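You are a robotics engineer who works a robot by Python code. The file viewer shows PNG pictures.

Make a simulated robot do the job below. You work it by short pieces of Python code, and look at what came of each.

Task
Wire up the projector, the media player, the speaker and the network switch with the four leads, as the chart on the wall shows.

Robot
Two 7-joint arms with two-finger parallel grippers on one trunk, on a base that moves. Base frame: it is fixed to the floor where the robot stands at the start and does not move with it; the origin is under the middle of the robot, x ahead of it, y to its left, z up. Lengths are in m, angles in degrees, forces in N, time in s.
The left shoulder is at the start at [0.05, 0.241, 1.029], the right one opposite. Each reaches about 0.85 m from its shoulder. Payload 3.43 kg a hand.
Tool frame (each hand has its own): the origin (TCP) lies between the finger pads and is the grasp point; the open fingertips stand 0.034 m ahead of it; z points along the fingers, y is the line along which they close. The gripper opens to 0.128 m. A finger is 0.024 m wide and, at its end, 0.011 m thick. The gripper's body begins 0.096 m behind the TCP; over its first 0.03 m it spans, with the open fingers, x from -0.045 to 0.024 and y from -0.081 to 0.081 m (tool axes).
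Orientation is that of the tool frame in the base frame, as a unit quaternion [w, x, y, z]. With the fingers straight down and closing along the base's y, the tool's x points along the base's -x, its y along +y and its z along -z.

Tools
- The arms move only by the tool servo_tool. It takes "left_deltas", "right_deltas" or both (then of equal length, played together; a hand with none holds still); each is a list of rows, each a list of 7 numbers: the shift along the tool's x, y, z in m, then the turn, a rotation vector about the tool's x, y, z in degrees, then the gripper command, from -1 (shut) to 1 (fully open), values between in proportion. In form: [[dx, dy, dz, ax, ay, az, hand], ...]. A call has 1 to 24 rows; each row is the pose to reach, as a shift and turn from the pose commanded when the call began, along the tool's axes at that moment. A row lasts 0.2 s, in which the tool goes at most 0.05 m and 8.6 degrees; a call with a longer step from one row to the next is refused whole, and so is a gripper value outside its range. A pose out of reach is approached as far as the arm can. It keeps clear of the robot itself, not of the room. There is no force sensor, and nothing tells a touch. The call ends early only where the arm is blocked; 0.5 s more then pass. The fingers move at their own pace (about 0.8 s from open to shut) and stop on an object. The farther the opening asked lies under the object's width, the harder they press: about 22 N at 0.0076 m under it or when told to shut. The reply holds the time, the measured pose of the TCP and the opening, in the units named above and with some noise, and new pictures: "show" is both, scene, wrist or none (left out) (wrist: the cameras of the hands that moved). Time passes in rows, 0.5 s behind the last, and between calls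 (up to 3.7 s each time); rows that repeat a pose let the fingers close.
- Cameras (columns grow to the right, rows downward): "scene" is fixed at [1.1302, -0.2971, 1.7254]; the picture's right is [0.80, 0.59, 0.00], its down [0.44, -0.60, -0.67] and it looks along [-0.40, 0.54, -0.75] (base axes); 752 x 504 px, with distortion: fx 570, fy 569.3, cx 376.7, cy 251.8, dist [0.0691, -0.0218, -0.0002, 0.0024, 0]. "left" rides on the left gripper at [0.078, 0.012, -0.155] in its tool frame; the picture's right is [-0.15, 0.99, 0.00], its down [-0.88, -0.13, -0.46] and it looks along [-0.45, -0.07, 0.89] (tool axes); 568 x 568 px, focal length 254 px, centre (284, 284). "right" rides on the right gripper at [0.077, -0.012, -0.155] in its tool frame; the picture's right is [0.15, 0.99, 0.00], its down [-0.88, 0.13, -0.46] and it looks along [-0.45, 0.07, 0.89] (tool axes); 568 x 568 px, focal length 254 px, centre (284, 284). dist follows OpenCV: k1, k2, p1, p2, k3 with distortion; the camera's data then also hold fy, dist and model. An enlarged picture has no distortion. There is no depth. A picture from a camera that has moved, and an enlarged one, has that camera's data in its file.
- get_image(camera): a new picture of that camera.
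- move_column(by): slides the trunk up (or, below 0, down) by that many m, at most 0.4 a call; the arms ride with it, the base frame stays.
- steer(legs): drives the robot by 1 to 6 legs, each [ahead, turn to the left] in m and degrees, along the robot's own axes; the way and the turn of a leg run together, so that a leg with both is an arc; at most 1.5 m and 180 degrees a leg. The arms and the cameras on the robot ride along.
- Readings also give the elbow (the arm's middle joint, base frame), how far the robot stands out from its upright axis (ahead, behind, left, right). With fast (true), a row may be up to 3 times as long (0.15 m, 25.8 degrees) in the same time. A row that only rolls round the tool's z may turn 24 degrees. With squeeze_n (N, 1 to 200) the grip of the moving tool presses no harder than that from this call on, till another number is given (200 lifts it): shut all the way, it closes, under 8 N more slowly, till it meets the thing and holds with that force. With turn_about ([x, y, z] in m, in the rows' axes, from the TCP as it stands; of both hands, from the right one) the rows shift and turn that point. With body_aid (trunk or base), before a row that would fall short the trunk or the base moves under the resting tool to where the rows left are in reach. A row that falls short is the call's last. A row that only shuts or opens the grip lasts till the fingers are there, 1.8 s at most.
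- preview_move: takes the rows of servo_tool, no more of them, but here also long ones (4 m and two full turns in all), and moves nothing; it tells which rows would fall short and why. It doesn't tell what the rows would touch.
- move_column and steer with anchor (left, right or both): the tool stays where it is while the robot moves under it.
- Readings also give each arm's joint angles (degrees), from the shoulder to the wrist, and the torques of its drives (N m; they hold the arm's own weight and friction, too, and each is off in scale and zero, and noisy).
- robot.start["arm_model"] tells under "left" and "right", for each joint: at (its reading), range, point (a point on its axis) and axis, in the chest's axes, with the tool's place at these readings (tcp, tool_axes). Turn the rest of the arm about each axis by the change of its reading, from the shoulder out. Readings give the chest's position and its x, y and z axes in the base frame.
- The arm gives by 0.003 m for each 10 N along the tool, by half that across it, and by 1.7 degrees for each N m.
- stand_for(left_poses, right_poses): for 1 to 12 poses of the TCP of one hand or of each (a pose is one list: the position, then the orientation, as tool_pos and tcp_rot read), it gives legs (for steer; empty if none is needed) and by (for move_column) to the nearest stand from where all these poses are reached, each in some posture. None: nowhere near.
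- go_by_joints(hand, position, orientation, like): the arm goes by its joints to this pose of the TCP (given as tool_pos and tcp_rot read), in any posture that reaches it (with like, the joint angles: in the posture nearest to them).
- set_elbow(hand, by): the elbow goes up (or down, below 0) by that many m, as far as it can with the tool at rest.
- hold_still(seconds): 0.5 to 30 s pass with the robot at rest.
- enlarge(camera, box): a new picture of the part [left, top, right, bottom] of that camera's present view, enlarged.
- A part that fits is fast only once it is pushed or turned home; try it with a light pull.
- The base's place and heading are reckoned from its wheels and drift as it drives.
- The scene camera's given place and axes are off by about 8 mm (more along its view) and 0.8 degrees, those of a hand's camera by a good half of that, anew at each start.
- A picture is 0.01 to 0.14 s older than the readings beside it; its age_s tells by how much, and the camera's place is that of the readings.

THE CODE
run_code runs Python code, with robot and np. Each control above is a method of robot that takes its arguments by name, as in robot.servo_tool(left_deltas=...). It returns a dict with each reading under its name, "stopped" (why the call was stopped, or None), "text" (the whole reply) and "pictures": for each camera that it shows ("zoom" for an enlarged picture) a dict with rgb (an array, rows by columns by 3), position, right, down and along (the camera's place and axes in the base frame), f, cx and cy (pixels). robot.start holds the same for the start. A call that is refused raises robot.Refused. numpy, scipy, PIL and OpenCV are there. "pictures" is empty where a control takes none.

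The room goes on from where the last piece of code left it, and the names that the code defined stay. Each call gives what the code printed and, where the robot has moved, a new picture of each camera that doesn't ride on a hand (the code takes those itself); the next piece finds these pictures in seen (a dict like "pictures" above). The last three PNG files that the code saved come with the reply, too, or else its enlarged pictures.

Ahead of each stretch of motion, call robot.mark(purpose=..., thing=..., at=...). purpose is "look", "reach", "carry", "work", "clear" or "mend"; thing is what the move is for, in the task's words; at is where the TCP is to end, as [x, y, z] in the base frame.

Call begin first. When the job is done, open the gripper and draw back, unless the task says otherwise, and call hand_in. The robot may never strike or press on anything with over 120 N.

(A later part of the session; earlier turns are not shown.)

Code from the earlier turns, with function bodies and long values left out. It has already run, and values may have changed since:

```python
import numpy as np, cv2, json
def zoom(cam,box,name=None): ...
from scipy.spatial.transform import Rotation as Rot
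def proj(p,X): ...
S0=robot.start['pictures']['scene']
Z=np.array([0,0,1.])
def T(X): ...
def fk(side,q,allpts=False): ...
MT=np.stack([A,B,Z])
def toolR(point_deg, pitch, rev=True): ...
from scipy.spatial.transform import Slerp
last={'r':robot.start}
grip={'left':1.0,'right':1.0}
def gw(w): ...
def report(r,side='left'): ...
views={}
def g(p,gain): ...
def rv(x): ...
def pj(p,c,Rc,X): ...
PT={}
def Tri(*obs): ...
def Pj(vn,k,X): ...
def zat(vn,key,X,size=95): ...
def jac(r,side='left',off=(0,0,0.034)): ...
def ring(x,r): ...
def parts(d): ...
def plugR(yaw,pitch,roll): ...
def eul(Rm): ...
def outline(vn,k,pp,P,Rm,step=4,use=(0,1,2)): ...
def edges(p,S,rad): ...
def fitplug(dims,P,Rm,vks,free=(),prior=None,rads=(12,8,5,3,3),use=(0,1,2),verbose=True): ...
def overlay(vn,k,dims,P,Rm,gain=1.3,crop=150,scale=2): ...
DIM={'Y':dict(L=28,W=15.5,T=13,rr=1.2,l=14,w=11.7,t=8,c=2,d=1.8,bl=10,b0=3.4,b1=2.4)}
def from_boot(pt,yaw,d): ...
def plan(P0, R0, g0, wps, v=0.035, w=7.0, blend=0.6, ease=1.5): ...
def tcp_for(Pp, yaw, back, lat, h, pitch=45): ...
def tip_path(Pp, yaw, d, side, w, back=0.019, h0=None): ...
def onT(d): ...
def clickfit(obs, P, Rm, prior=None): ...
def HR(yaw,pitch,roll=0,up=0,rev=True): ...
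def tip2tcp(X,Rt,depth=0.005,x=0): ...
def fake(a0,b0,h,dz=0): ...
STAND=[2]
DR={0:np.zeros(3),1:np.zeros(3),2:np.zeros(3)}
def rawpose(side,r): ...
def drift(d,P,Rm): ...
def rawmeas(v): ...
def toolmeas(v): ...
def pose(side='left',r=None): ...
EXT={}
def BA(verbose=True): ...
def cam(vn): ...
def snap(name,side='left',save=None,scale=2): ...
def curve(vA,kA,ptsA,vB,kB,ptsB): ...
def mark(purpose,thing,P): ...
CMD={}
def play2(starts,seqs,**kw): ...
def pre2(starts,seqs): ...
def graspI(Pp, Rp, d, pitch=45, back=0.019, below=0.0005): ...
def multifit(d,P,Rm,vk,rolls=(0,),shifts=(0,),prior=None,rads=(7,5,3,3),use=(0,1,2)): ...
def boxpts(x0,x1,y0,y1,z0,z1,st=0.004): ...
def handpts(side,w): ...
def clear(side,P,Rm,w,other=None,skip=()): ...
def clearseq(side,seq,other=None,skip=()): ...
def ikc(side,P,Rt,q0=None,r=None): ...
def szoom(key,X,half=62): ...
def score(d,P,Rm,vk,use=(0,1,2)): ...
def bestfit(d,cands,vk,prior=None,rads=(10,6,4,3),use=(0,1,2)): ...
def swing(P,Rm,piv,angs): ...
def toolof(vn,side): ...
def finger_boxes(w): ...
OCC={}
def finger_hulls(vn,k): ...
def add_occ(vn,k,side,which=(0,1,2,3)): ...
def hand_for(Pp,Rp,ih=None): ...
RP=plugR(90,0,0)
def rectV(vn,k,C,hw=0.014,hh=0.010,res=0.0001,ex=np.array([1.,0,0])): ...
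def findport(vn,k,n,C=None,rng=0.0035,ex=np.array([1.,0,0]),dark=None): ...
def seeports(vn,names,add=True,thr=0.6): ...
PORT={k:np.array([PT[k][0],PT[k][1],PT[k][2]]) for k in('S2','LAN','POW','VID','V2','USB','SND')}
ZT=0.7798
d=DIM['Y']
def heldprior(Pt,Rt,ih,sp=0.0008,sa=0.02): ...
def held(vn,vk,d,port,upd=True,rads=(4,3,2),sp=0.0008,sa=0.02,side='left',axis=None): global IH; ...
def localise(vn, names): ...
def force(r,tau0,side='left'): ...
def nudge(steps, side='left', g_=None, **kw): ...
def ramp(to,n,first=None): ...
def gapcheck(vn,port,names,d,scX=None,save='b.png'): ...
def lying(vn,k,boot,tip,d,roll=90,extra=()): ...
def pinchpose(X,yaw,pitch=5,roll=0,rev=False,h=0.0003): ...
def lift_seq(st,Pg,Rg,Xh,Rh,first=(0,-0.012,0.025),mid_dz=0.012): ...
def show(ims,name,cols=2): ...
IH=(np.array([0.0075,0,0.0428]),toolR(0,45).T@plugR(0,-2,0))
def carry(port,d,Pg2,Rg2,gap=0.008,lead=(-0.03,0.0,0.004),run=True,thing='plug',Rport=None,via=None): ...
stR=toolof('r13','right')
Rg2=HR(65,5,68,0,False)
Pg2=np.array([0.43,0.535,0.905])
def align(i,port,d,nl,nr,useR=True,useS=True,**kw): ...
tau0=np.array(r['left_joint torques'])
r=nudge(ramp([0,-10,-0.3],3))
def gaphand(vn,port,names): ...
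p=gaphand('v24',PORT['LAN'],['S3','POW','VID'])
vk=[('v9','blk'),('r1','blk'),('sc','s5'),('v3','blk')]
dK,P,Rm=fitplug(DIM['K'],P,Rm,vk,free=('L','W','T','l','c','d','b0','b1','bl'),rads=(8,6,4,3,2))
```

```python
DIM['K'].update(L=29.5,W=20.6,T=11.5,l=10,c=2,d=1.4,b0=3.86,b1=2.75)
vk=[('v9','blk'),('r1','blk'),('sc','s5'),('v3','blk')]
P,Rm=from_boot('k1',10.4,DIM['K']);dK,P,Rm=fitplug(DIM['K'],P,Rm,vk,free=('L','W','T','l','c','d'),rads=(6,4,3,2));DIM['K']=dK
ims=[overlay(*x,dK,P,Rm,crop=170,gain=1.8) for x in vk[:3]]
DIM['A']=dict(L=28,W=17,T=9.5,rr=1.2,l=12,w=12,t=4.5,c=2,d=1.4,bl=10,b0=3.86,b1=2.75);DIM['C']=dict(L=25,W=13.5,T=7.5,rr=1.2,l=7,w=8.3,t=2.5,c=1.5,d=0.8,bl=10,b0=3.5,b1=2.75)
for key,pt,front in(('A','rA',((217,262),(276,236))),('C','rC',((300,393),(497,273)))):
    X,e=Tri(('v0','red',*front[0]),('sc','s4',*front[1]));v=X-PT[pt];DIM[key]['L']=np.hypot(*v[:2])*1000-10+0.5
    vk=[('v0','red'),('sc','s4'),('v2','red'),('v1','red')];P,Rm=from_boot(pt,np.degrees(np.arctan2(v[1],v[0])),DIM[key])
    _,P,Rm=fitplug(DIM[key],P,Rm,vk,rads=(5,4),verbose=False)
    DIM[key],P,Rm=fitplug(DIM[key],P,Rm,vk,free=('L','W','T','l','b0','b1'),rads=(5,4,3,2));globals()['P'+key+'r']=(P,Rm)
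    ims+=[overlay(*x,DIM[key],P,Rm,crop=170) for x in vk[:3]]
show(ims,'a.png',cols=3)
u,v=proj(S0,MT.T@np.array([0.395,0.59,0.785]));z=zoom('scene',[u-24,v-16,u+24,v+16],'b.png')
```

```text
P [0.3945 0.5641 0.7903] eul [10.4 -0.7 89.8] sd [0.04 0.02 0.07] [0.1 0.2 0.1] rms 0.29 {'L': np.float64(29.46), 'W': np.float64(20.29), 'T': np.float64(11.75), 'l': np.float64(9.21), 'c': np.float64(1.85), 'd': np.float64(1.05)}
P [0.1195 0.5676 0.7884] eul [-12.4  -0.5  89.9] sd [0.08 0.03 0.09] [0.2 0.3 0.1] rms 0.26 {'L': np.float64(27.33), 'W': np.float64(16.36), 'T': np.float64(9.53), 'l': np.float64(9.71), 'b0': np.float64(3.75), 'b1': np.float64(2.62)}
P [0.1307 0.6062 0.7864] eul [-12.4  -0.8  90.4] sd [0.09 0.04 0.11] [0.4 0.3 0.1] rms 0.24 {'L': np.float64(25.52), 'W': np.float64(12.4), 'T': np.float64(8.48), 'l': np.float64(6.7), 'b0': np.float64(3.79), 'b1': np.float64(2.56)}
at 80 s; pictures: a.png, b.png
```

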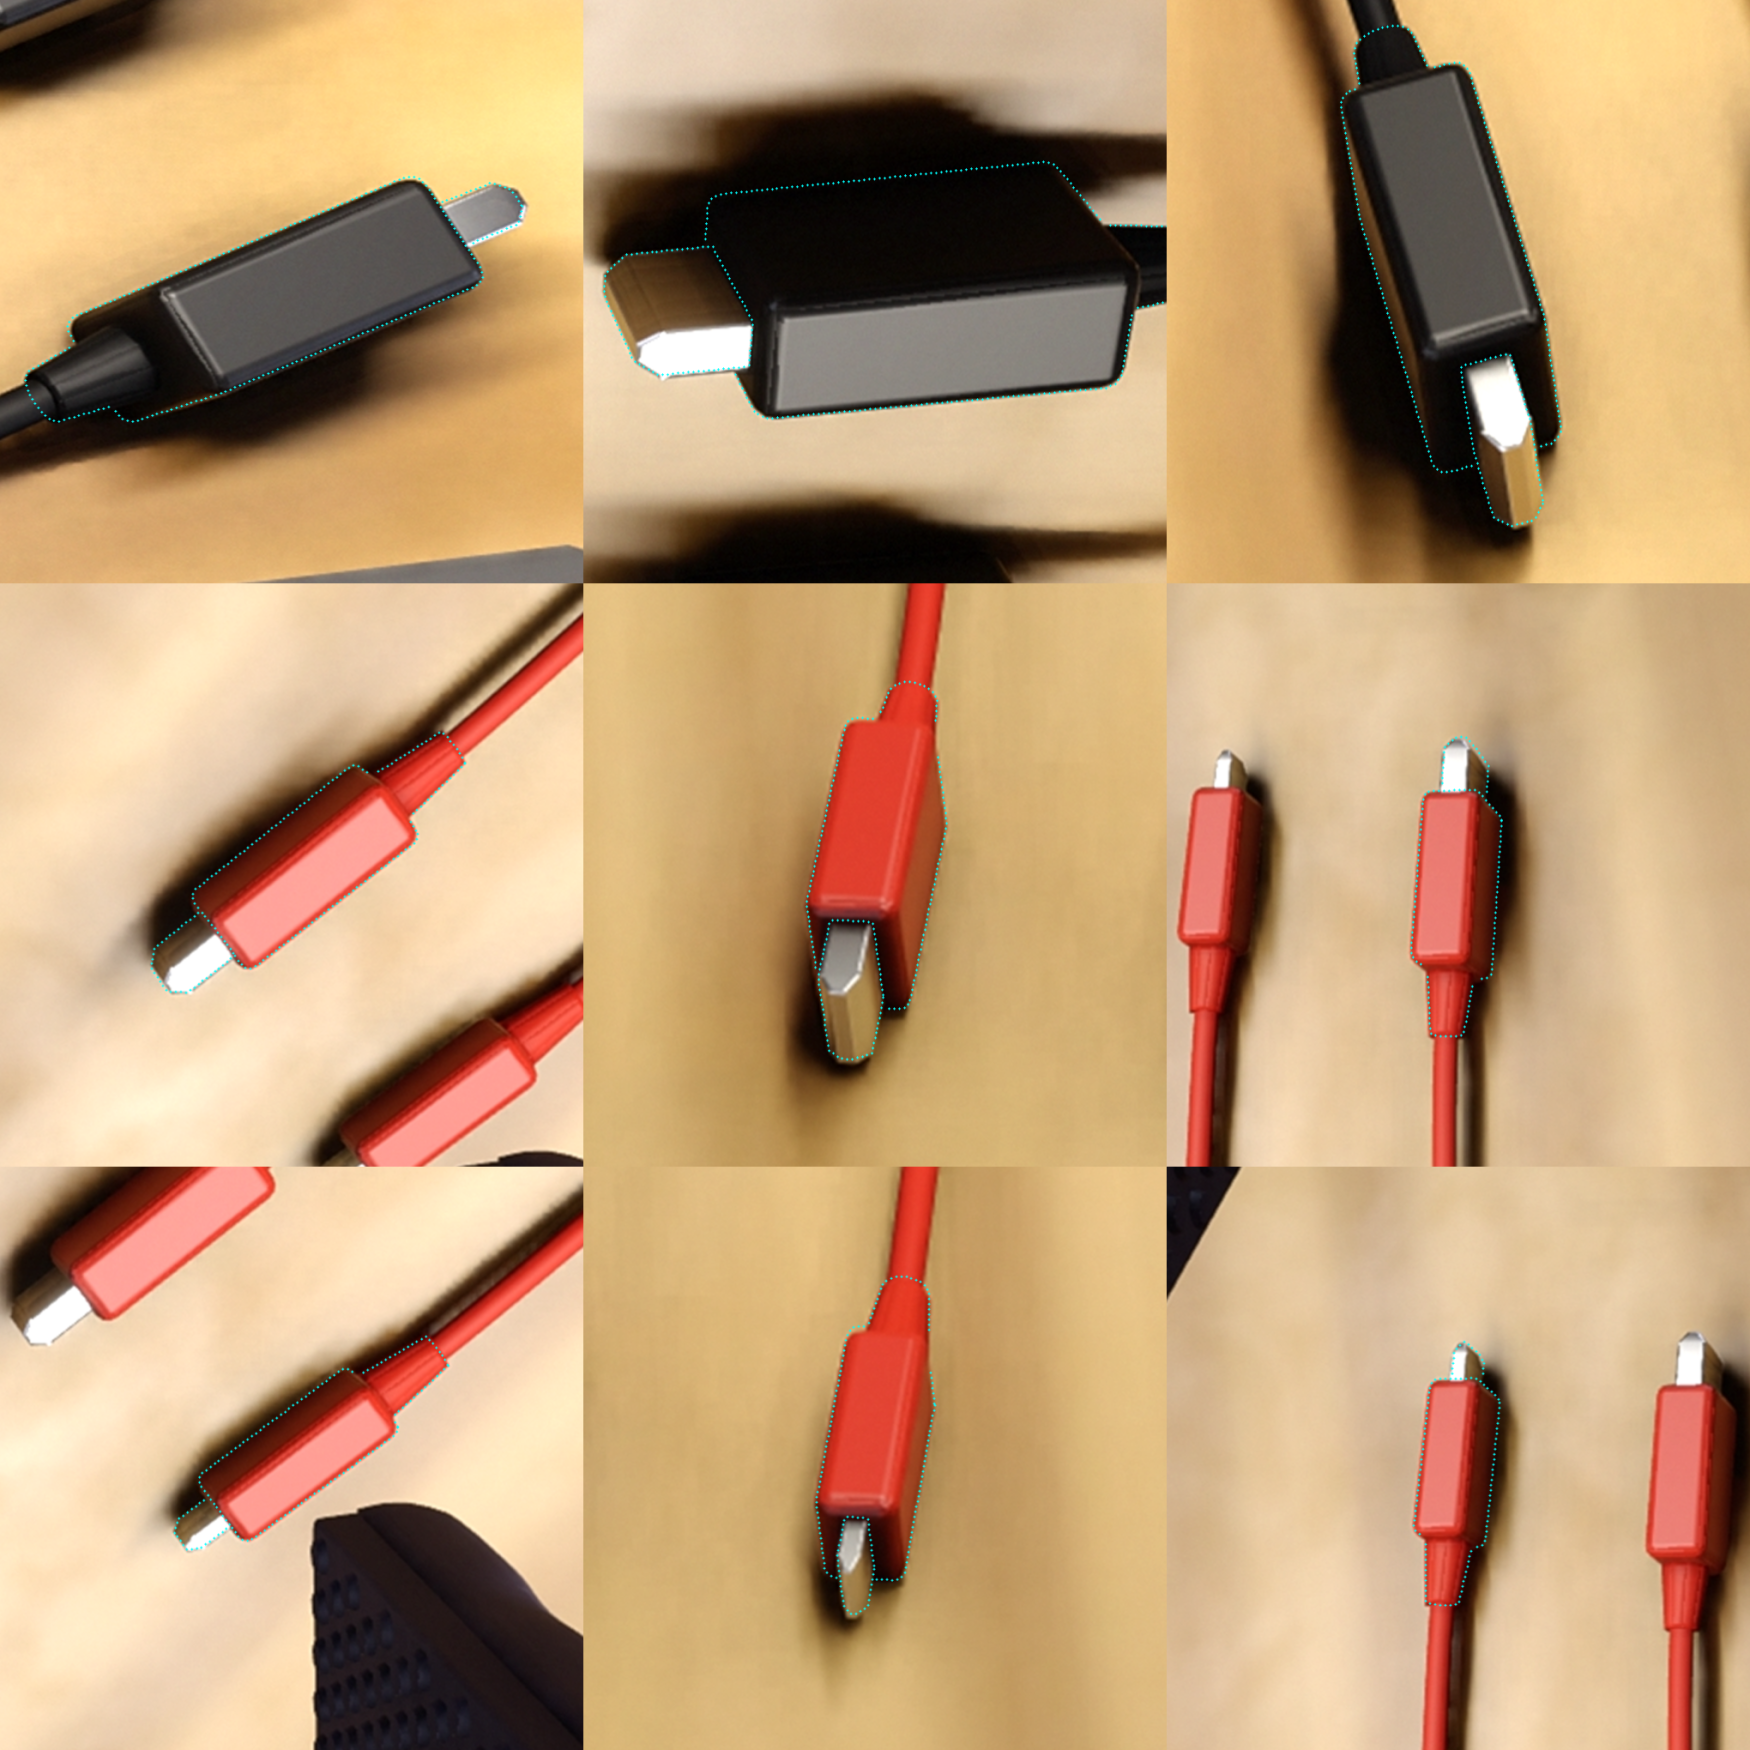

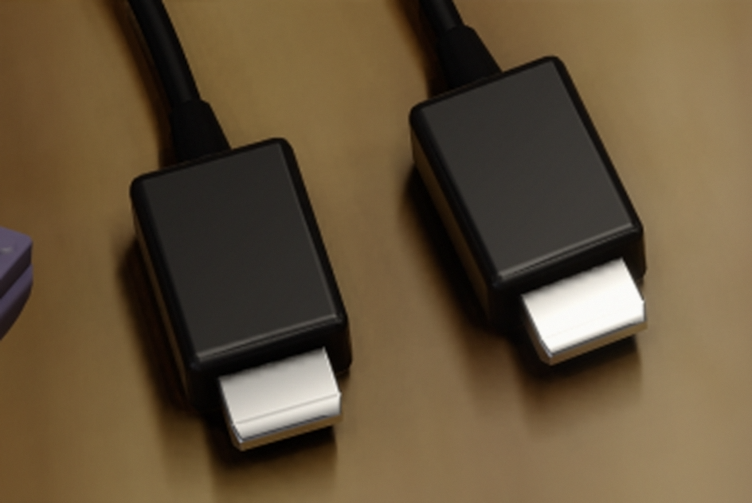

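```python
d=DIM['K']
Pk2,Rk2=lying('sc','k',(439,216),(492,333),d,roll=0);Pk1,Rk1=lying('sc','k',(338,245),(374,368),d,roll=0)
yaw2=eul(Rk2)[0]
Pi,Ri=graspI(np.r_[Pk2[:2],ZT+d['T']/2000],plugR(yaw2,0,0),d,back=0.0205,below=-0.0006)
Pw=Pi-Ri[:,2]*0.025+Z*0.01
stL=(CMD['left'][0]+[0,0.003,0],CMD['left'][1]);stR=CMD['right']
Pg2=np.array([0.55,0.50,0.93]);Rg2=HR(55,5,60,0,False)
sR=plan(*stR,grip['right'],[(Pg2,Rg2,None)],v=0.02)
sL=[(*stL,gw(0.027))]*2+plan(*stL,gw(0.027),[(stL[0]-stL[1][:,2]*0.035,stL[1],None,0.015),(Pw+[-0.03,0,0.02],Slerp([0,1],Rot.from_matrix([stL[1],Ri]))(0.85).as_matrix(),None,0.025),(Pw,Ri,None,0.015)])
q=None
for p,r_,_ in sL[::3]+[(Pi,Ri,0)]: q=ikc('left',p,r_,q)
clearseq('left',sL,sR);clearseq('right',sR);ikc('right',Pg2,Rg2)
pre2({'left':CMD['left'],'right':stR},{'left':sL+[(Pi,Ri,0)],'right':sR})
```

```text
P [0.3842 0.6184 0.7859] eul [16.2  0.3 -0.8] sd [0.42 0.11 0.63] [1.5 0.7 0.3] rms 0.32 {}
P [0.3914 0.5811 0.7861] eul [10.7  0.3  2.2] sd [0.42 0.1  0.64] [1.2 0.7 0.3] rms 0.31 {}
left [  98   41 -102  114   45  -77  -91] err 0.0 elbow [-0.06  0.42  1.06] wrist [0.23 0.5  1.01]
left [ 97  42 -98 117  45 -80 -92] err 0.0 elbow [-0.07  0.42  1.05] wrist [0.23 0.48 1.03]
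left [  95   47  -95  122   47  -74 -102] err 0.0 elbow [-0.09  0.41  1.05] wrist [0.21 0.47 1.04]
left [  93   52  -92  122   54  -59 -124] err 0.0 elbow [-0.11  0.39  1.04] wrist [0.18 0.48 1.03]
left [  93   54  -93  117   72  -46 -153] err 0.0 elbow [-0.12  0.38  1.04] wrist [0.16 0.5  1.03]
left [ 109   47 -116  112   90  -29 -172] err 19.9 elbow [-0.09  0.4   1.09] wrist [0.17 0.52 1.01]
left [ 111   37 -127  108   90  -17 -172] err 30.9 elbow [-0.04  0.42  1.11] wrist [0.2  0.53 0.97]
left clear {'switch': (0.033, 1), 'player': (0.003, 1), 'riser': (0.02, 0), 'table': (0.028, 17)}
right clear {'spk': (0.035, 7)}
right [  57   78  -50  128  -79   40 -107] err 0.0 elbow [0.88 0.13 1.  ] wrist [0.71 0.37 1.05]
19 rows: left hand would fall short: row 16, 17, 18, 19 (row 16: joint 7 at its end (1 is at the shoulder); short by 0.014 m and 6.0 degrees; another posture of the arm reaches the last pose; with body_aid the robot looks for a place from which the rows are in reach)
at 80 s; pictures: scene, a.png
```

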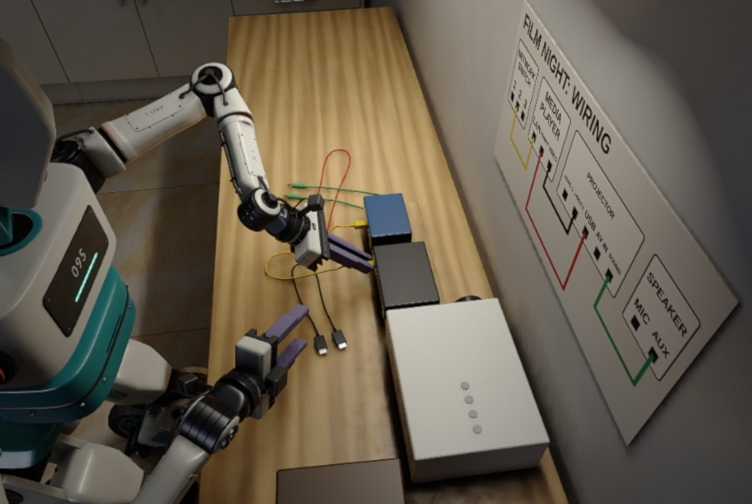

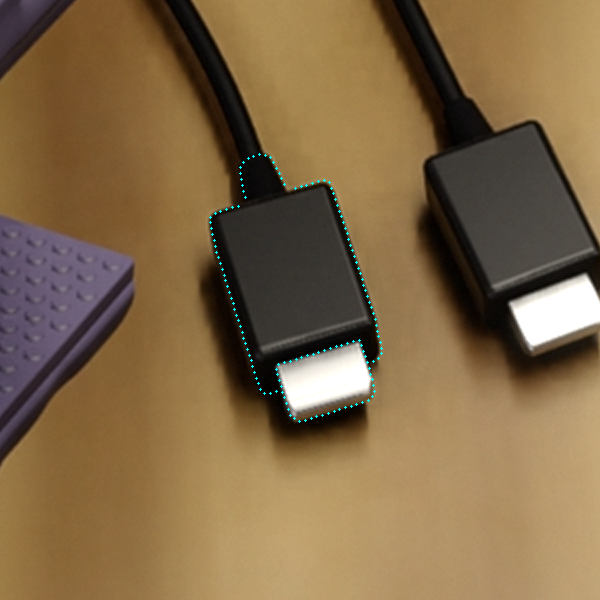

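```python
def chest(r=None):
    r=r or last['r'];return drift(DR[STAND[0]],T(r['chest position']),MT@np.array(r['chest axes']).T)
def fkT(side,q): c,Rc=chest();P,Rm=fk(side,q);return Rc@P+c,Rc@Rm
def byjoints(side,P,Rm,like):
    d_=DR[STAND[0]];Rz=rv([0,0,-d_[2]]);Pb=MT.T@(Rz@(np.array(P)-[d_[0],d_[1],0]));q=Rot.from_matrix(MT.T@Rz@Rm).as_quat()
    r=robot.go_by_joints(hand=side,position=[float(x) for x in Pb],orientation=[float(x) for x in q[[3,0,1,2]]],like=[float(x) for x in like]);last['r']=r;CMD[side]=(np.array(P),Rm);report(r,side);return r
P1=stL[0]-stL[1][:,2]*0.04+[0,-0.005,0.01]
q1=ikc('left',P1,stL[1]);Pw=Pi-Ri[:,2]*0.04+Z*0.03
q2=ikc('left',Pw,Ri,[100,50,-100,115,-85,38,0])
Pg2=np.array([0.585,0.44,0.93]);Rg2=HR(50,5,55,0,False);ikc('right',Pg2,Rg2)
sq=[(*fkT('left',q1+(q2-q1)*t),gw(0.027)) for t in np.linspace(0,1,11)]
for s in sq: print(s[0],s[1][:,2])
clearseq('left',sq,[(Pg2,Rg2,gw(0.06))]);sR=plan(*stR,grip['right'],[(Pg2,Rg2,None)],v=0.025);clearseq('right',sR)
Pt,Rt=toolof('v22','left');dY=DIM['Y']
```

```text
left [ 104   42 -102  121   51  -81  -88] err 0.0 elbow [-0.07  0.41  1.09] wrist [0.23 0.46 1.05]
left [ 92  49 -91 105 -78  46 -15] err 0.0 elbow [-0.1   0.4   1.04] wrist [0.16 0.55 1.04]
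right [  8  59  16 138 -89  74 -99] err 0.0 elbow [0.84 0.1  0.88] wrist [0.72 0.3  1.06]
[0.228  0.634  0.8912] [-0.      0.7314 -0.682 ]
[0.2731 0.6689 0.933 ] [ 0.2091  0.8379 -0.5042]
[0.3139 0.6848 0.98  ] [ 0.4019  0.8642 -0.3029]
[0.3493 0.6816 1.0224] [ 0.5745  0.8097 -0.1198]
[0.3786 0.6629 1.0516] [0.7235 0.6903 0.008 ]
[0.4007 0.6355 1.0613] [0.8437 0.534  0.0548]
[0.4135 0.6071 1.0495] [0.9271 0.3746 0.0109]
[0.4145 0.5856 1.0178] [ 0.9627  0.2447 -0.1157]
[0.4009 0.5764 0.9718] [ 0.9386  0.168  -0.3015]
[0.3705 0.5818 0.9199] [ 0.8452  0.1542 -0.5117]
[0.3224 0.6004 0.8712] [ 0.6789  0.1976 -0.7071]
left clear {'player': (0.045, 0)}
right clear {'spk': (0.048, 0)}
at 80 s; pictures: none, as the robot has not moved
```

```python
sL=[(*stL,gw(0.027))]*2+plan(*stL,gw(0.027),[(P1,stL[1],None,0.015)])
mark('clear','yellow plug',P1)
play2({'left':CMD['left'],'right':stR},{'left':sL,'right':sR})
mark('reach','black plug',Pw)
r=byjoints('left',Pw,Ri,q2)
snap('v25');zat('v25','p',(Pk2+Pk1)/2-[0.012,0,0],size=110);localise('v25',['VID','V1','V2','USB'])
vk=[('v25','p'),('sc','k')]
_,Pk2,Rk2=fitplug(d,Pk2,Rk2,vk,prior=onT(0),rads=(8,5,3));_,Pk1,Rk1=fitplug(d,Pk1,Rk1,vk,prior=onT(0),rads=(8,5,3))
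show([views['v25']['full'],overlay('v25','p',d,Pk2,Rk2,crop=200),overlay('v25','p',d,Pk1,Rk1,crop=200)],'a.png',cols=3)
```

```text
t 82.2 stopped None P [0.2281 0.6324 0.8896] z [-0.003   0.7318 -0.6816] y [1.     0.0078 0.0041] w 0.0271 q [110.3, 40.6, -108.3, 121.4, 52.7, -78.1, -84.6] elbow [-0.0611  0.4138  1.1073]
t 82.2 stopped None P [0.5857 0.4413 0.9292] z [-0.5737  0.5861 -0.5722] y [-0.4427  0.3659  0.8186] w 0.0597 q [53.9, 96.3, -46.6, 137.5, -70.3, 38.1, -107.9] elbow [0.8788 0.0508 1.0529]
t 85.9 stopped None P [0.3224 0.6002 0.8711] z [ 0.6767  0.1962 -0.7096] y [ 0.2773 -0.9608 -0.0012] w 0.0271 q [90.3, 48.7, -88.8, 104.4, -79.1, 47.5, -14.7] elbow [-0.0992  0.3985  1.0325]
   v25 VID [ 0.09 -0.74] 0.96;   v25 V1 [ 0.1  -0.63] 0.99;   v25 V2 [ 0.32 -0.71] 0.99;   v25 USB [ 0.29 -0.7 ] 0.99;
    v25 shift [-0.01  0.19  0.35  0.3  -0.18 -0.17] cost 0.5
P [0.3842 0.6182 0.7859] eul [16.  -0.3 -3.4] sd [0.06 0.05 0.12] [0.6 0.5 0.1] rms 0.32 {}
P [0.3913 0.5807 0.7859] eul [10.5 -0.2  2.5] sd [0.06 0.06 0.12] [0.9 0.5 0.2] rms 0.39 {}
at 86 s; pictures: scene, a.png
```

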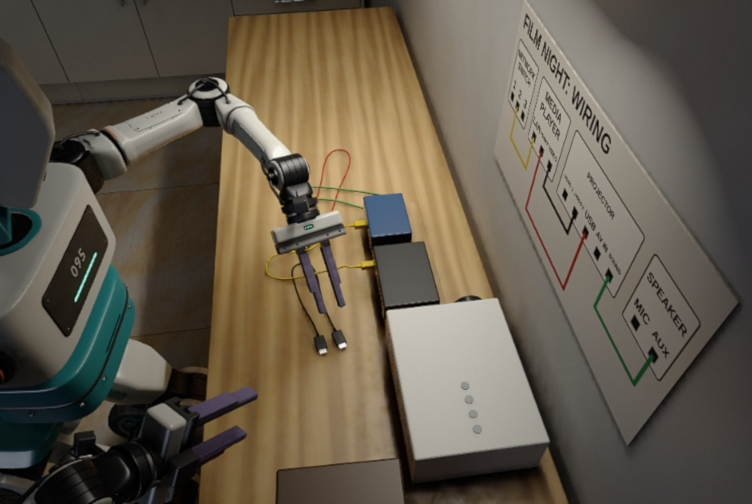

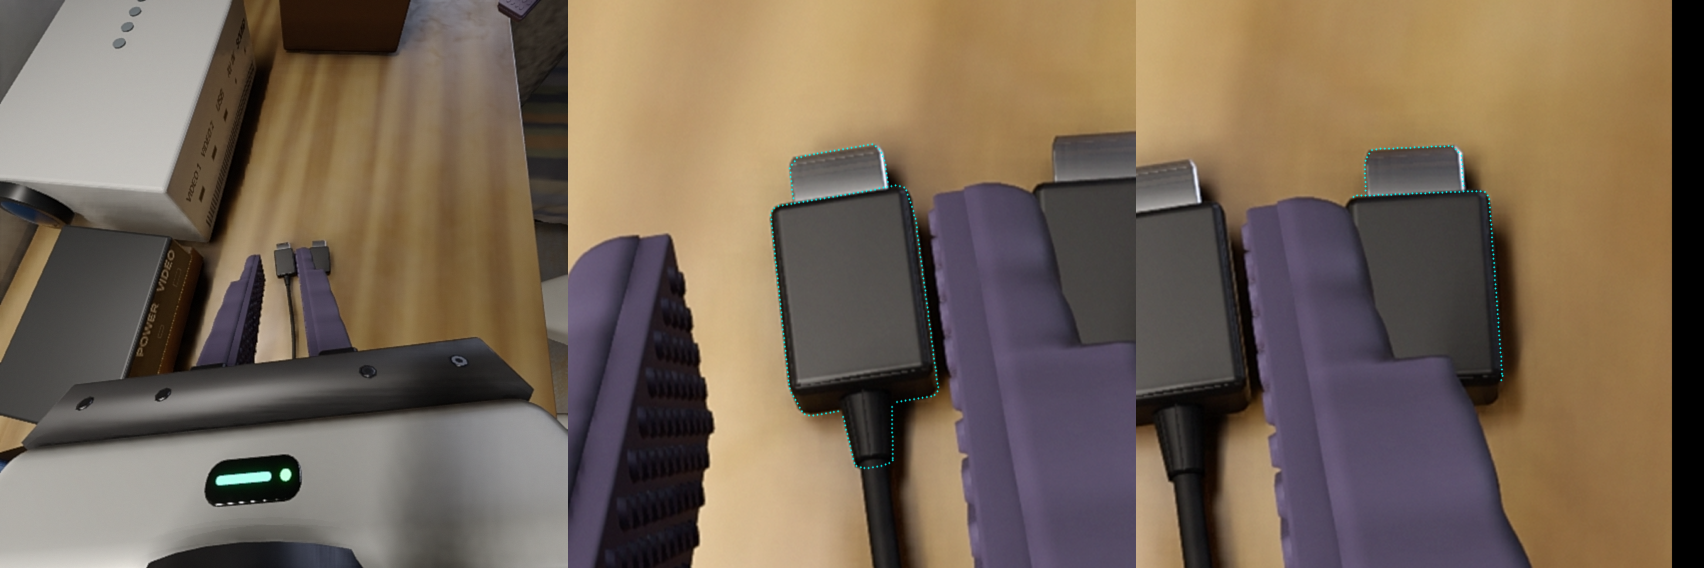

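```python
def pickcarry(vn,Pp,yaw,d,port,thing,back=0.0205,gap=0.008,via=None,Rport=None,h=0.0006,lift=(0,-0.005,0.03),run=True):
    global IH
    Rport=RP if Rport is None else Rport;Tt=(d['T'] if 'T' in d else 2*d['R'])/1000
    Pp=np.r_[Pp[:2],ZT+Tt/2];Rp=plugR(yaw,0,0);Pi,Ri=graspI(Pp,Rp,{'T':Tt*1000},back=back,below=-h);IH=(Ri.T@(Pp-Pi),Ri.T@Rp)
    st=toolof(vn,'left');Pa,Ra=hand_for(port-Rport[:,0]*(d['l']/1000+gap),Rport);S_=Slerp([0,1],Rot.from_matrix([Ri,Ra]))
    s1=plan(*st,grip['left'],[(Pi+Z*0.016-Rp[:,0]*0.004,Ri,None,0.02),(Pi,Ri,None,0.007)],ease=1)+[(Pi,Ri,-1)]
    s2=plan(Pi,Ri,-1,[(Pi+np.array(lift),Ri,None,0.014)]+([(via,S_(0.6).as_matrix(),None,0.025)] if via is not None else [])+[(Pa-Rport[:,0]*0.022+Z*0.005,Ra,None,0.025),(Pa,Ra,None,0.01)])
    clearseq('left',s1[:-1]+[(p,r_,gw(0.02)) for p,r_,_ in s2],[(*CMD['right'],grip['right'])])
    if pre2({'left':st},{'left':s1+s2}) and run:
        mark('reach',thing,Pi);r=play2({'left':st},{'left':s1});print('grasp target',Pi)
        if r['stopped'] or abs(r['left_grip_width']-(d['W'] if 'W' in d else 2*d['R'])/1000)>0.003: print('odd grasp');return r
        mark('carry',thing,Pa);r=play2({'left':CMD['left']},{'left':s2});print(Pa);return r
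r=pickcarry('v25',Pk2,16.1,d,PORT['VID'],'black plug')
Pq,Rq,Pt,Rt=align(26,PORT['VID'],d,['POW','VID','V1','V2'],['VID','POW','V1'],upd=False)
```

```text
left clear {'player': (0.021, 22), 'riser': (0.033, 22), 'proj': (0.039, 22), 'table': (-0.0, 5)}
24 rows: every row is in reach
t 87.6 stopped None P [0.3504 0.6074 0.8126] z [ 0.6847  0.1983 -0.7013] y [ 0.2794 -0.9602  0.0012] w 0.0198 q [84.1, 43.6, -91.6, 100.8, -85.3, 40.7, -13.9] elbow [-0.0752  0.4182  1.0063]
grasp target [0.3496 0.6082 0.8129]
t 91.3 stopped None P [0.3287 0.65   0.8559] z [-0.0018  0.7074 -0.7068] y [1.     0.0048 0.0023] w 0.0198 q [91.4, 23.2, -92.8, 105.1, -134.5, 87.6, 91.4] elbow [0.026  0.456  1.0356]
[0.3281 0.6508 0.8551]
   v26 POW [-0.22  0.28] 0.95;   v26 VID [0.02 0.52] 0.94;   v26 V1 [0.03 1.04] 0.99;   v26 V2 [0.06 1.19] 0.99;
    v26 shift [-0.07  0.24 -0.98 -0.21  1.46 -1.59] cost 2.4
   r26 VID [-0.9  -0.63] 0.32;   r26 POW [2.19 1.42] 0.14;   r26 V1 [-0.65 -0.76] 0.98;
    r26 shift [ 0.22  0.24  0.3   0.72  0.18 -0.7 ] cost 0.5
P [0.3285 0.6869 0.8276] eul [89.6 -1.9 -0.3] sd [0.05 0.08 0.16] [0.3 0.4 0.1] rms 0.37 {}
in hand [0.0064 0.0003 0.0454] [-0.5 -1.9 -0.2] | tip-port mm [ 0.49 -7.95 -0.53] | body gap 17.16
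at 91 s; pictures: scene, a.png
```

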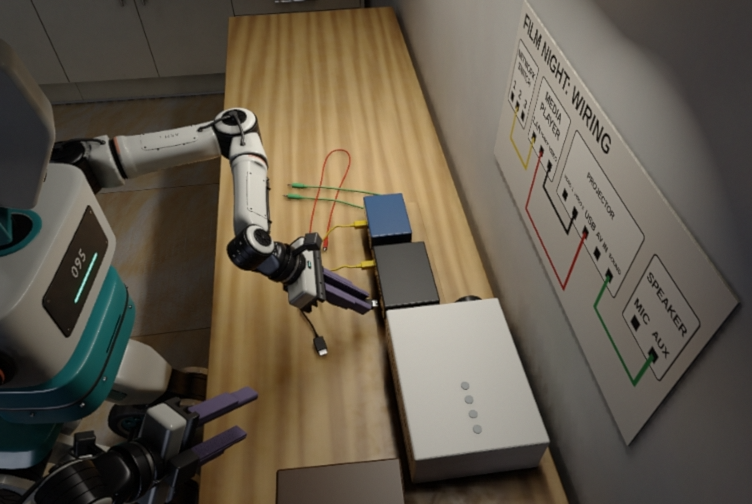

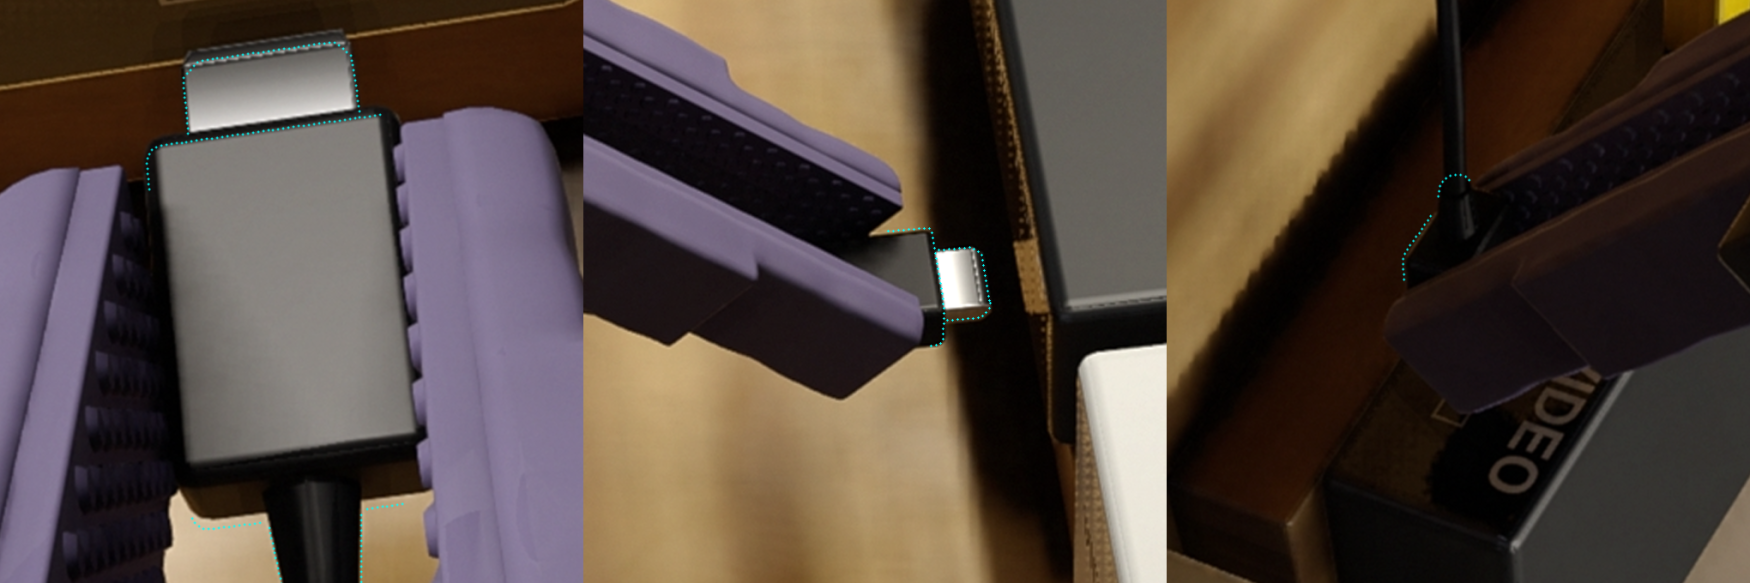

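```python
print('IH prior',IH[0]);P0_,R0_=Pt+Rt@IH[0],Rt@IH[1];print('prior tip',(P0_+R0_[:,0]*d['l']/1000-PORT['VID'])*1000)
vk=[('v26','p'),('sc','h')]
for sh in ([0,0,0],[0,0.0004,0.0002],[0,0.0008,0.0004]):
    _,Pq,Rq=fitplug(d,P0_+sh,R0_,vk,prior=heldprior(Pt,Rt,IH,0.0008,0.015),rads=(2.5,2,2));print(round(score(d,Pq,Rq,vk),3),'tip',(Pq+Rq[:,0]*d['l']/1000-PORT['VID'])*1000)
show([overlay('v26','p',d,P0_,R0_,crop=190,gain=1.8),overlay('v26','p',d,Pq,Rq,crop=190,gain=1.8),overlay('sc','h',d,P0_,R0_,crop=95,scale=4),overlay('sc','h',d,Pq,Rq,crop=95,scale=4)],'a.png')
```

```text
IH prior [ 0.0062 -0.      0.0448]
prior tip [ 0.0887 -8.5569  0.1214]
P [0.3284 0.6871 0.8271] eul [89.6 -1.  -0.2] sd [0.05 0.09 0.18] [0.4 0.4 0.1] rms 0.35 {}
0.671 tip [ 0.3805 -7.7693 -0.8586]
P [0.3284 0.6872 0.8271] eul [89.6 -0.9 -0.2] sd [0.05 0.09 0.18] [0.4 0.4 0.1] rms 0.29 {}
0.696 tip [ 0.3709 -7.697  -0.8221]
P [0.3285 0.6877 0.8279] eul [89.5  0.1 -0.2] sd [0.05 0.1  0.2 ] [0.4 0.4 0.1] rms 0.39 {}
0.738 tip [ 0.5064 -7.1523  0.1456]
at 91 s; pictures: a.png
```

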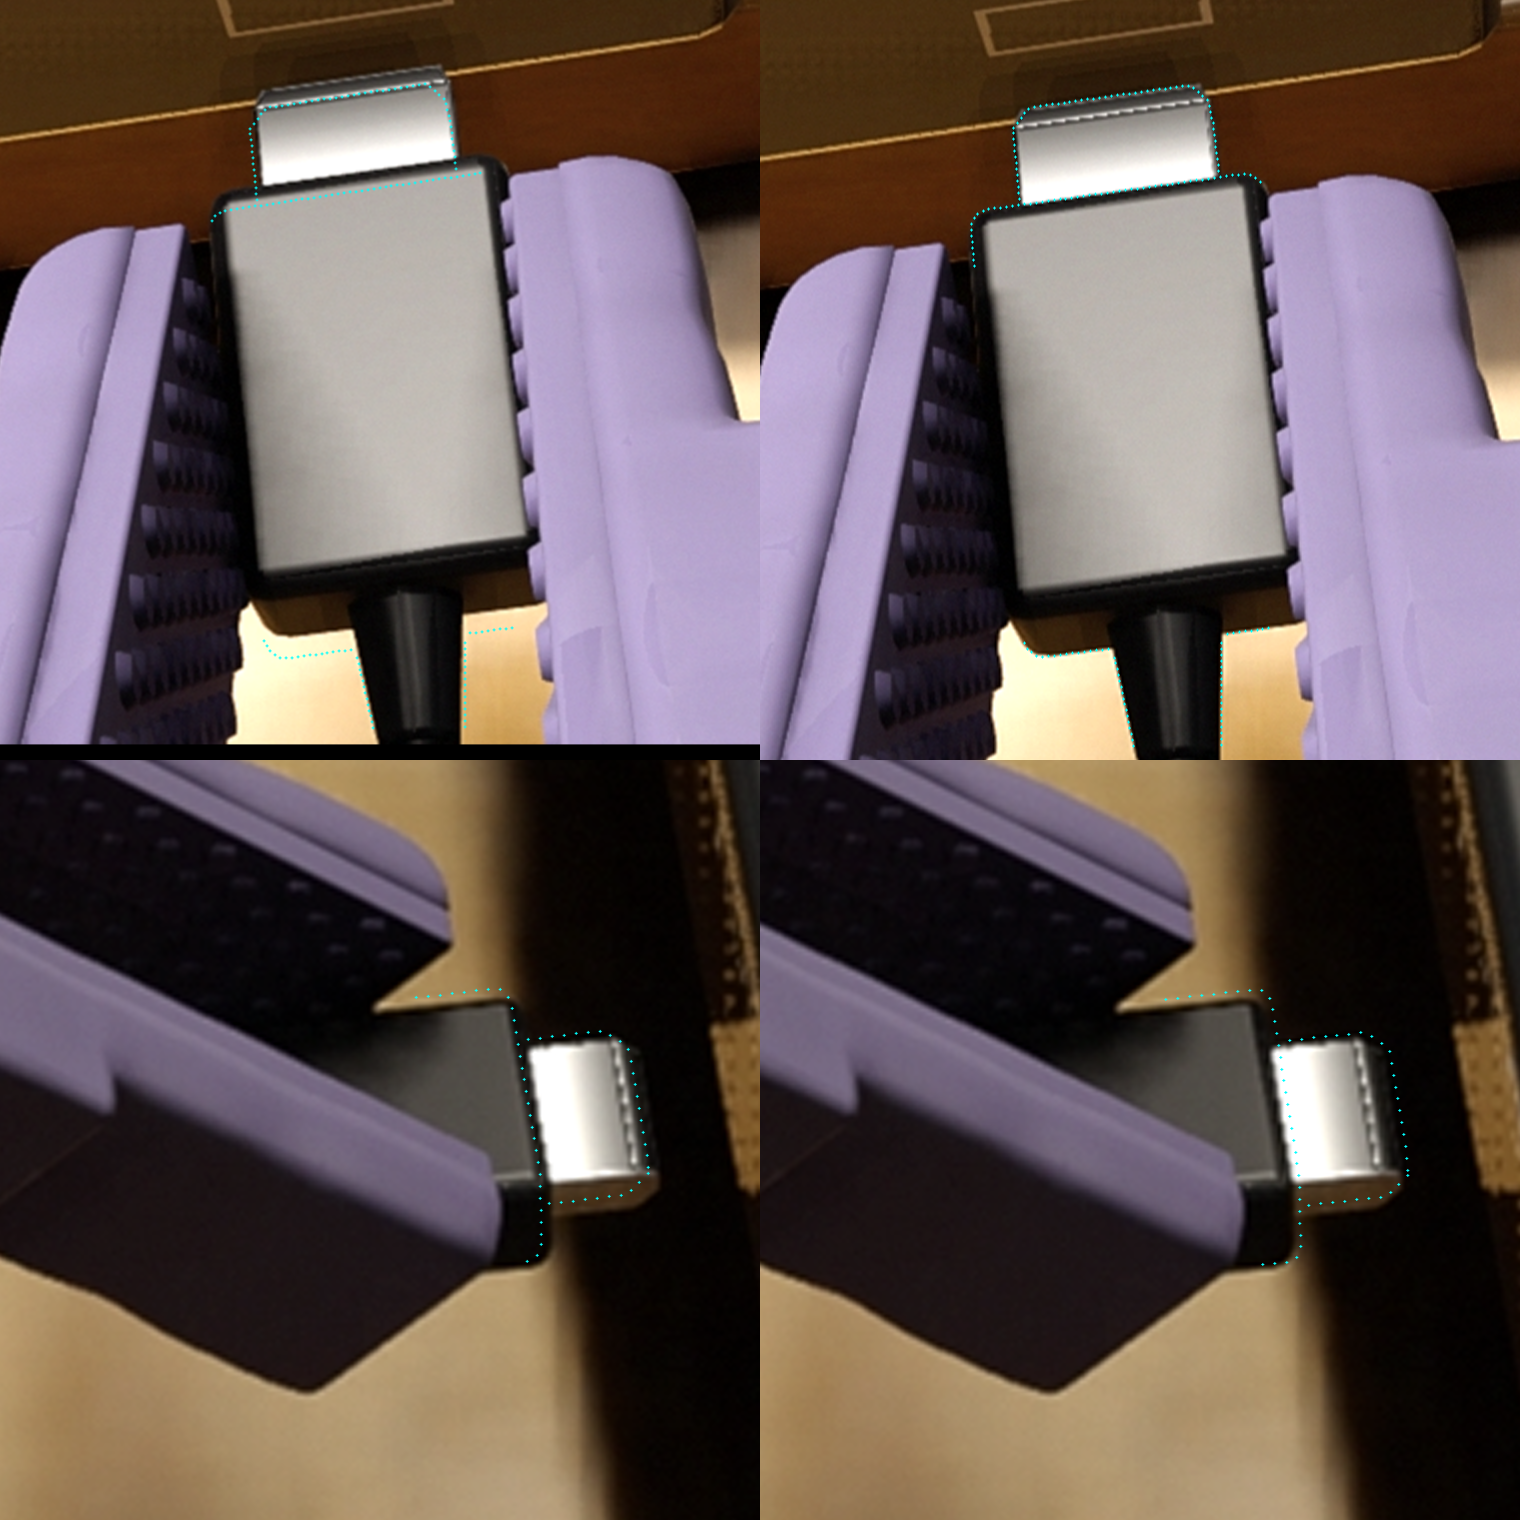

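```python
IH=(Rt.T@(Pq-Pt),Rt.T@Rq);tau0=np.array(r['left_joint torques'])
def pushrows(da,dz,gap,over=6.5,step=2.6):
    n=int(np.ceil((gap+over-1.5)/step));bs=np.r_[1.5,np.linspace(1.5,gap+over,n+1)[1:]]
    return [[da*(0.7 if i==0 else 1),b,dz*(0.7 if i==0 else 1)+max(0,b-gap)*0.04] for i,b in enumerate(bs)]
mark('work','black plug',CMD['left'][0]+[0,0.023,0])
r=nudge(pushrows(-0.5,0.1,16.4));print('F',force(r,tau0))
p=gaphand('v27',PORT['VID'],['POW','V1','V2']);show([g(p,1.6),g(szoom('h',PORT['VID'],half=40),1.5)],'a.png')
```

```text
t 93.5 stopped None P [0.3274 0.6678 0.8567] z [-0.002   0.6981 -0.716 ] y [1.     0.0037 0.0008] w 0.0199 q [91.2, 22.6, -92.4, 100.8, -133.5, 85.4, 88.3] elbow [0.0292 0.461  1.0303]
F [ 4.3 14.4 -3.2]
   v27 POW [0.13 1.99] 0.96;   v27 V1 [-1.    2.77] 0.99;   v27 V2 [-1.48  2.84] 0.97;
    v27 shift [ 0.24 -0.65 -0.82 -0.26  0.94 -1.49] cost 2.2
gap by hand [-0.33 -0.18  0.24]
at 94 s; pictures: scene, a.png
```

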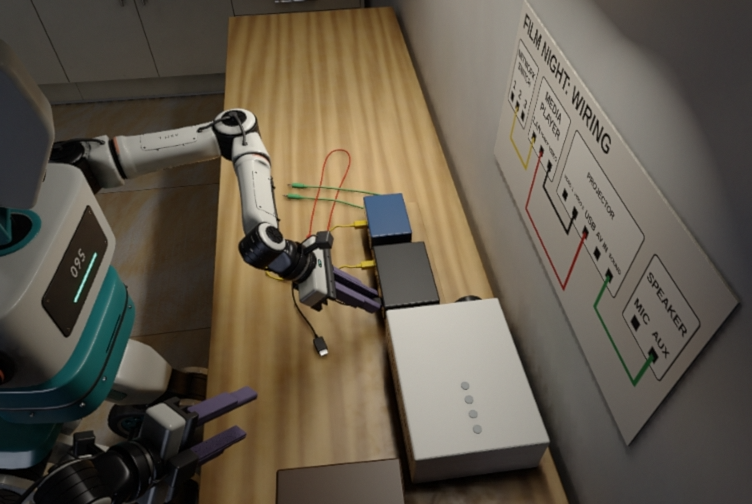

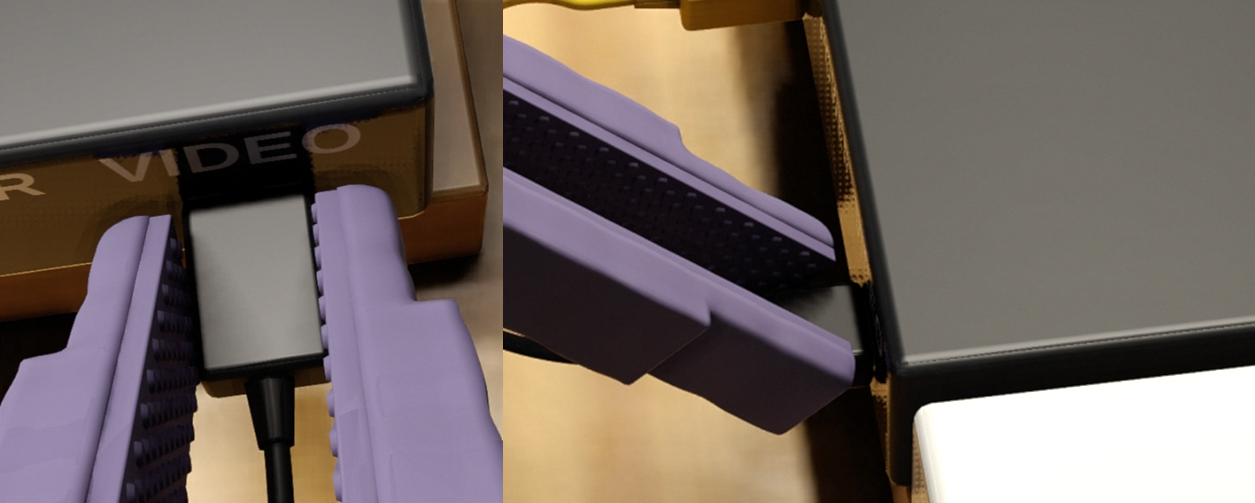

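```python
mark('work','black plug',CMD['left'][0]+[0,-0.009,0])
r=nudge(ramp([0,-9,-0.3],3));print('F',force(r,tau0))
p=gaphand('v28',PORT['VID'],['POW','V1','V2'])
szoom('k',[0.375,0.57,0.785]);_,Pk1,Rk1=fitplug(d,Pk1,Rk1,[('sc','k')],prior=onT(0),rads=(10,6,4,3))
show([g(p,1.6),overlay('sc','k',d,Pk1,Rk1,crop=200)],'a.png')
Pi,Ri=graspI(np.r_[Pk1[:2],ZT+d['T']/2000],plugR(eul(Rk1)[0],0,0),d,back=0.0205,below=-0.0006)
Pa,Ra=hand_for(PORT['V2']-[0,0.017,0],RP);q=ikc('left',Pa,Ra);print(clear('left',Pa,Ra,0.02,('right',*CMD['right'],0.06)))
```

```text
t 94.3 stopped None P [0.3286 0.666  0.8543] z [ 0.0044  0.7092 -0.705 ] y [ 1.     -0.0006  0.0057] w 0.0199 q [91.0, 23.0, -92.5, 102.1, -134.8, 85.6, 89.3] elbow [0.0262 0.4575 1.0311]
F [-1.2 -3.6  0.5]
   v28 POW [-0.01 -1.6 ] 0.96;   v28 V1 [ 0.88 -1.12] 0.99;   v28 V2 [ 1.32 -1.15] 0.98;
    v28 shift [-0.45  0.64  0.06  0.12  1.11 -0.47] cost 1.4
gap by hand [-0.36 -0.23  0.35]
P [0.3943 0.5817 0.7862] eul [16.4  0.4  2.7] sd [0.43 0.11 0.67] [1.5 0.7 0.3] rms 0.42 {}
left [  99   -5 -102   77 -124   82   96] err 0.0 elbow [0.18 0.45 1.07] wrist [0.47 0.48 1.02]
{'switch': 0.2587747270665274, 'player': 0.0942395664157243, 'riser': 0.08602224437520936, 'proj': 0.021590526677452315, 'spk': 0.13502277639437754, 'table': 0.0420006658892037, 'hand': 0.023627653225414994}
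at 94 s; pictures: scene, a.png
```

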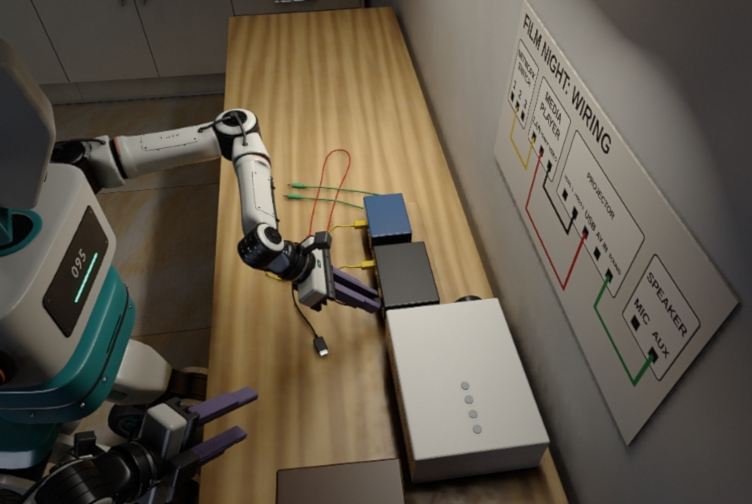

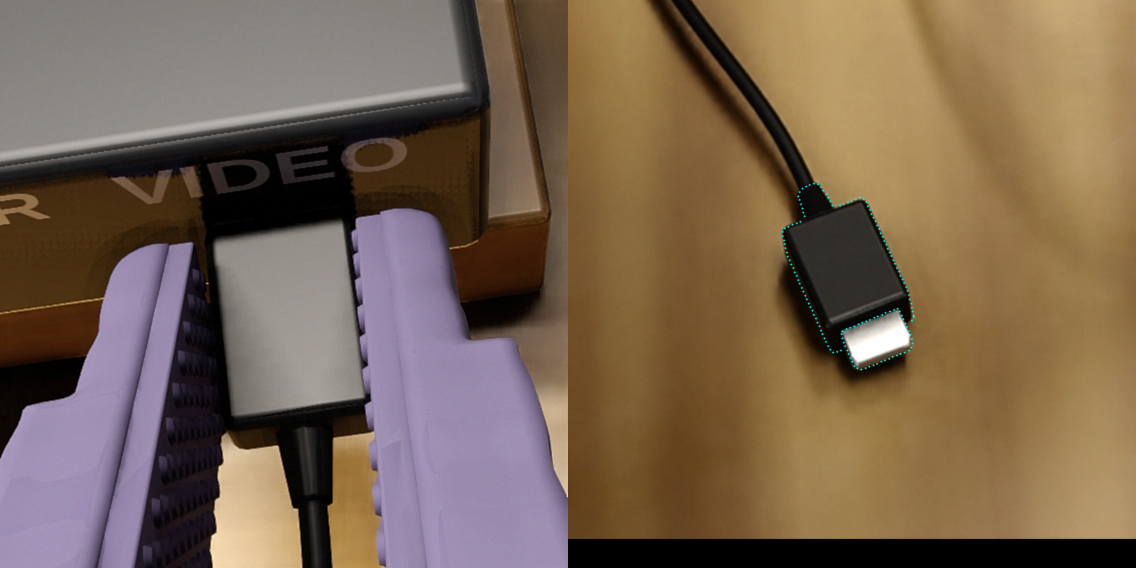

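```python
def leave(back=0.0025,w=0.03,dist=0.035):
    st=(CMD['left'][0]+CMD['left'][1]@(toolR(0,45).T@np.array([back,0,0])),CMD['left'][1]);return st,[(*st,gw(w))]*2,(st[0]-st[1][:,2]*dist,st[1],None,0.015)
st,s0,w0=leave(w=0.031)
Pw=Pi-Ri[:,2]*0.025+Z*0.022
sL=s0+plan(*st,gw(0.031),[w0,(Pw+[-0.005,0,0.015],Slerp([0,1],Rot.from_matrix([st[1],Ri]))(0.85).as_matrix(),None,0.025),(Pw,Ri,None,0.015)])
clearseq('left',sL,[(*CMD['right'],grip['right'])])
if pre2({'left':CMD['left']},{'left':sL}):
    mark('reach','black plug',Pi);play2({'left':CMD['left']},{'left':sL})
    snap('v29');zat('v29','p',Pk1-Rk1[:,0]*0.015);localise('v29',['V1','V2','USB']);szoom('k',[0.375,0.57,0.785])
    vk=[('v29','p')];_,Pk1,Rk1=fitplug(d,Pk1,Rk1,vk,prior=onT(0),rads=(10,6,4,3))
    show([views['v29']['full'],overlay('v29','p',d,Pk1,Rk1,crop=200)],'a.png')
```

```text
left clear {'player': (0.004, 0), 'riser': (0.022, 1), 'proj': (0.028, 0), 'table': (0.04, 16)}
17 rows: every row is in reach
t 98.0 stopped None P [0.3431 0.5665 0.8523] z [ 0.6806  0.2031 -0.7039] y [ 0.2866 -0.958   0.0007] w 0.0313 q [88.8, 48.5, -90.9, 112.3, -89.1, 43.4, -3.1] elbow [-0.095   0.4043  1.027 ]
   v29 V1 [-0.55  0.98] 0.99;   v29 V2 [-0.66  0.91] 0.99;   v29 USB [-0.94  0.85] 0.99;
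    v29 shift [ 0.05 -0.6  -0.23 -0.31 -0.52 -0.06] cost 0.8
P [0.3942 0.5812 0.7861] eul [16.2 -0.7 -3. ] sd [0.16 0.08 0.35] [0.5 0.6 0.1] rms 0.29 {}
at 98 s; pictures: scene, a.png
```

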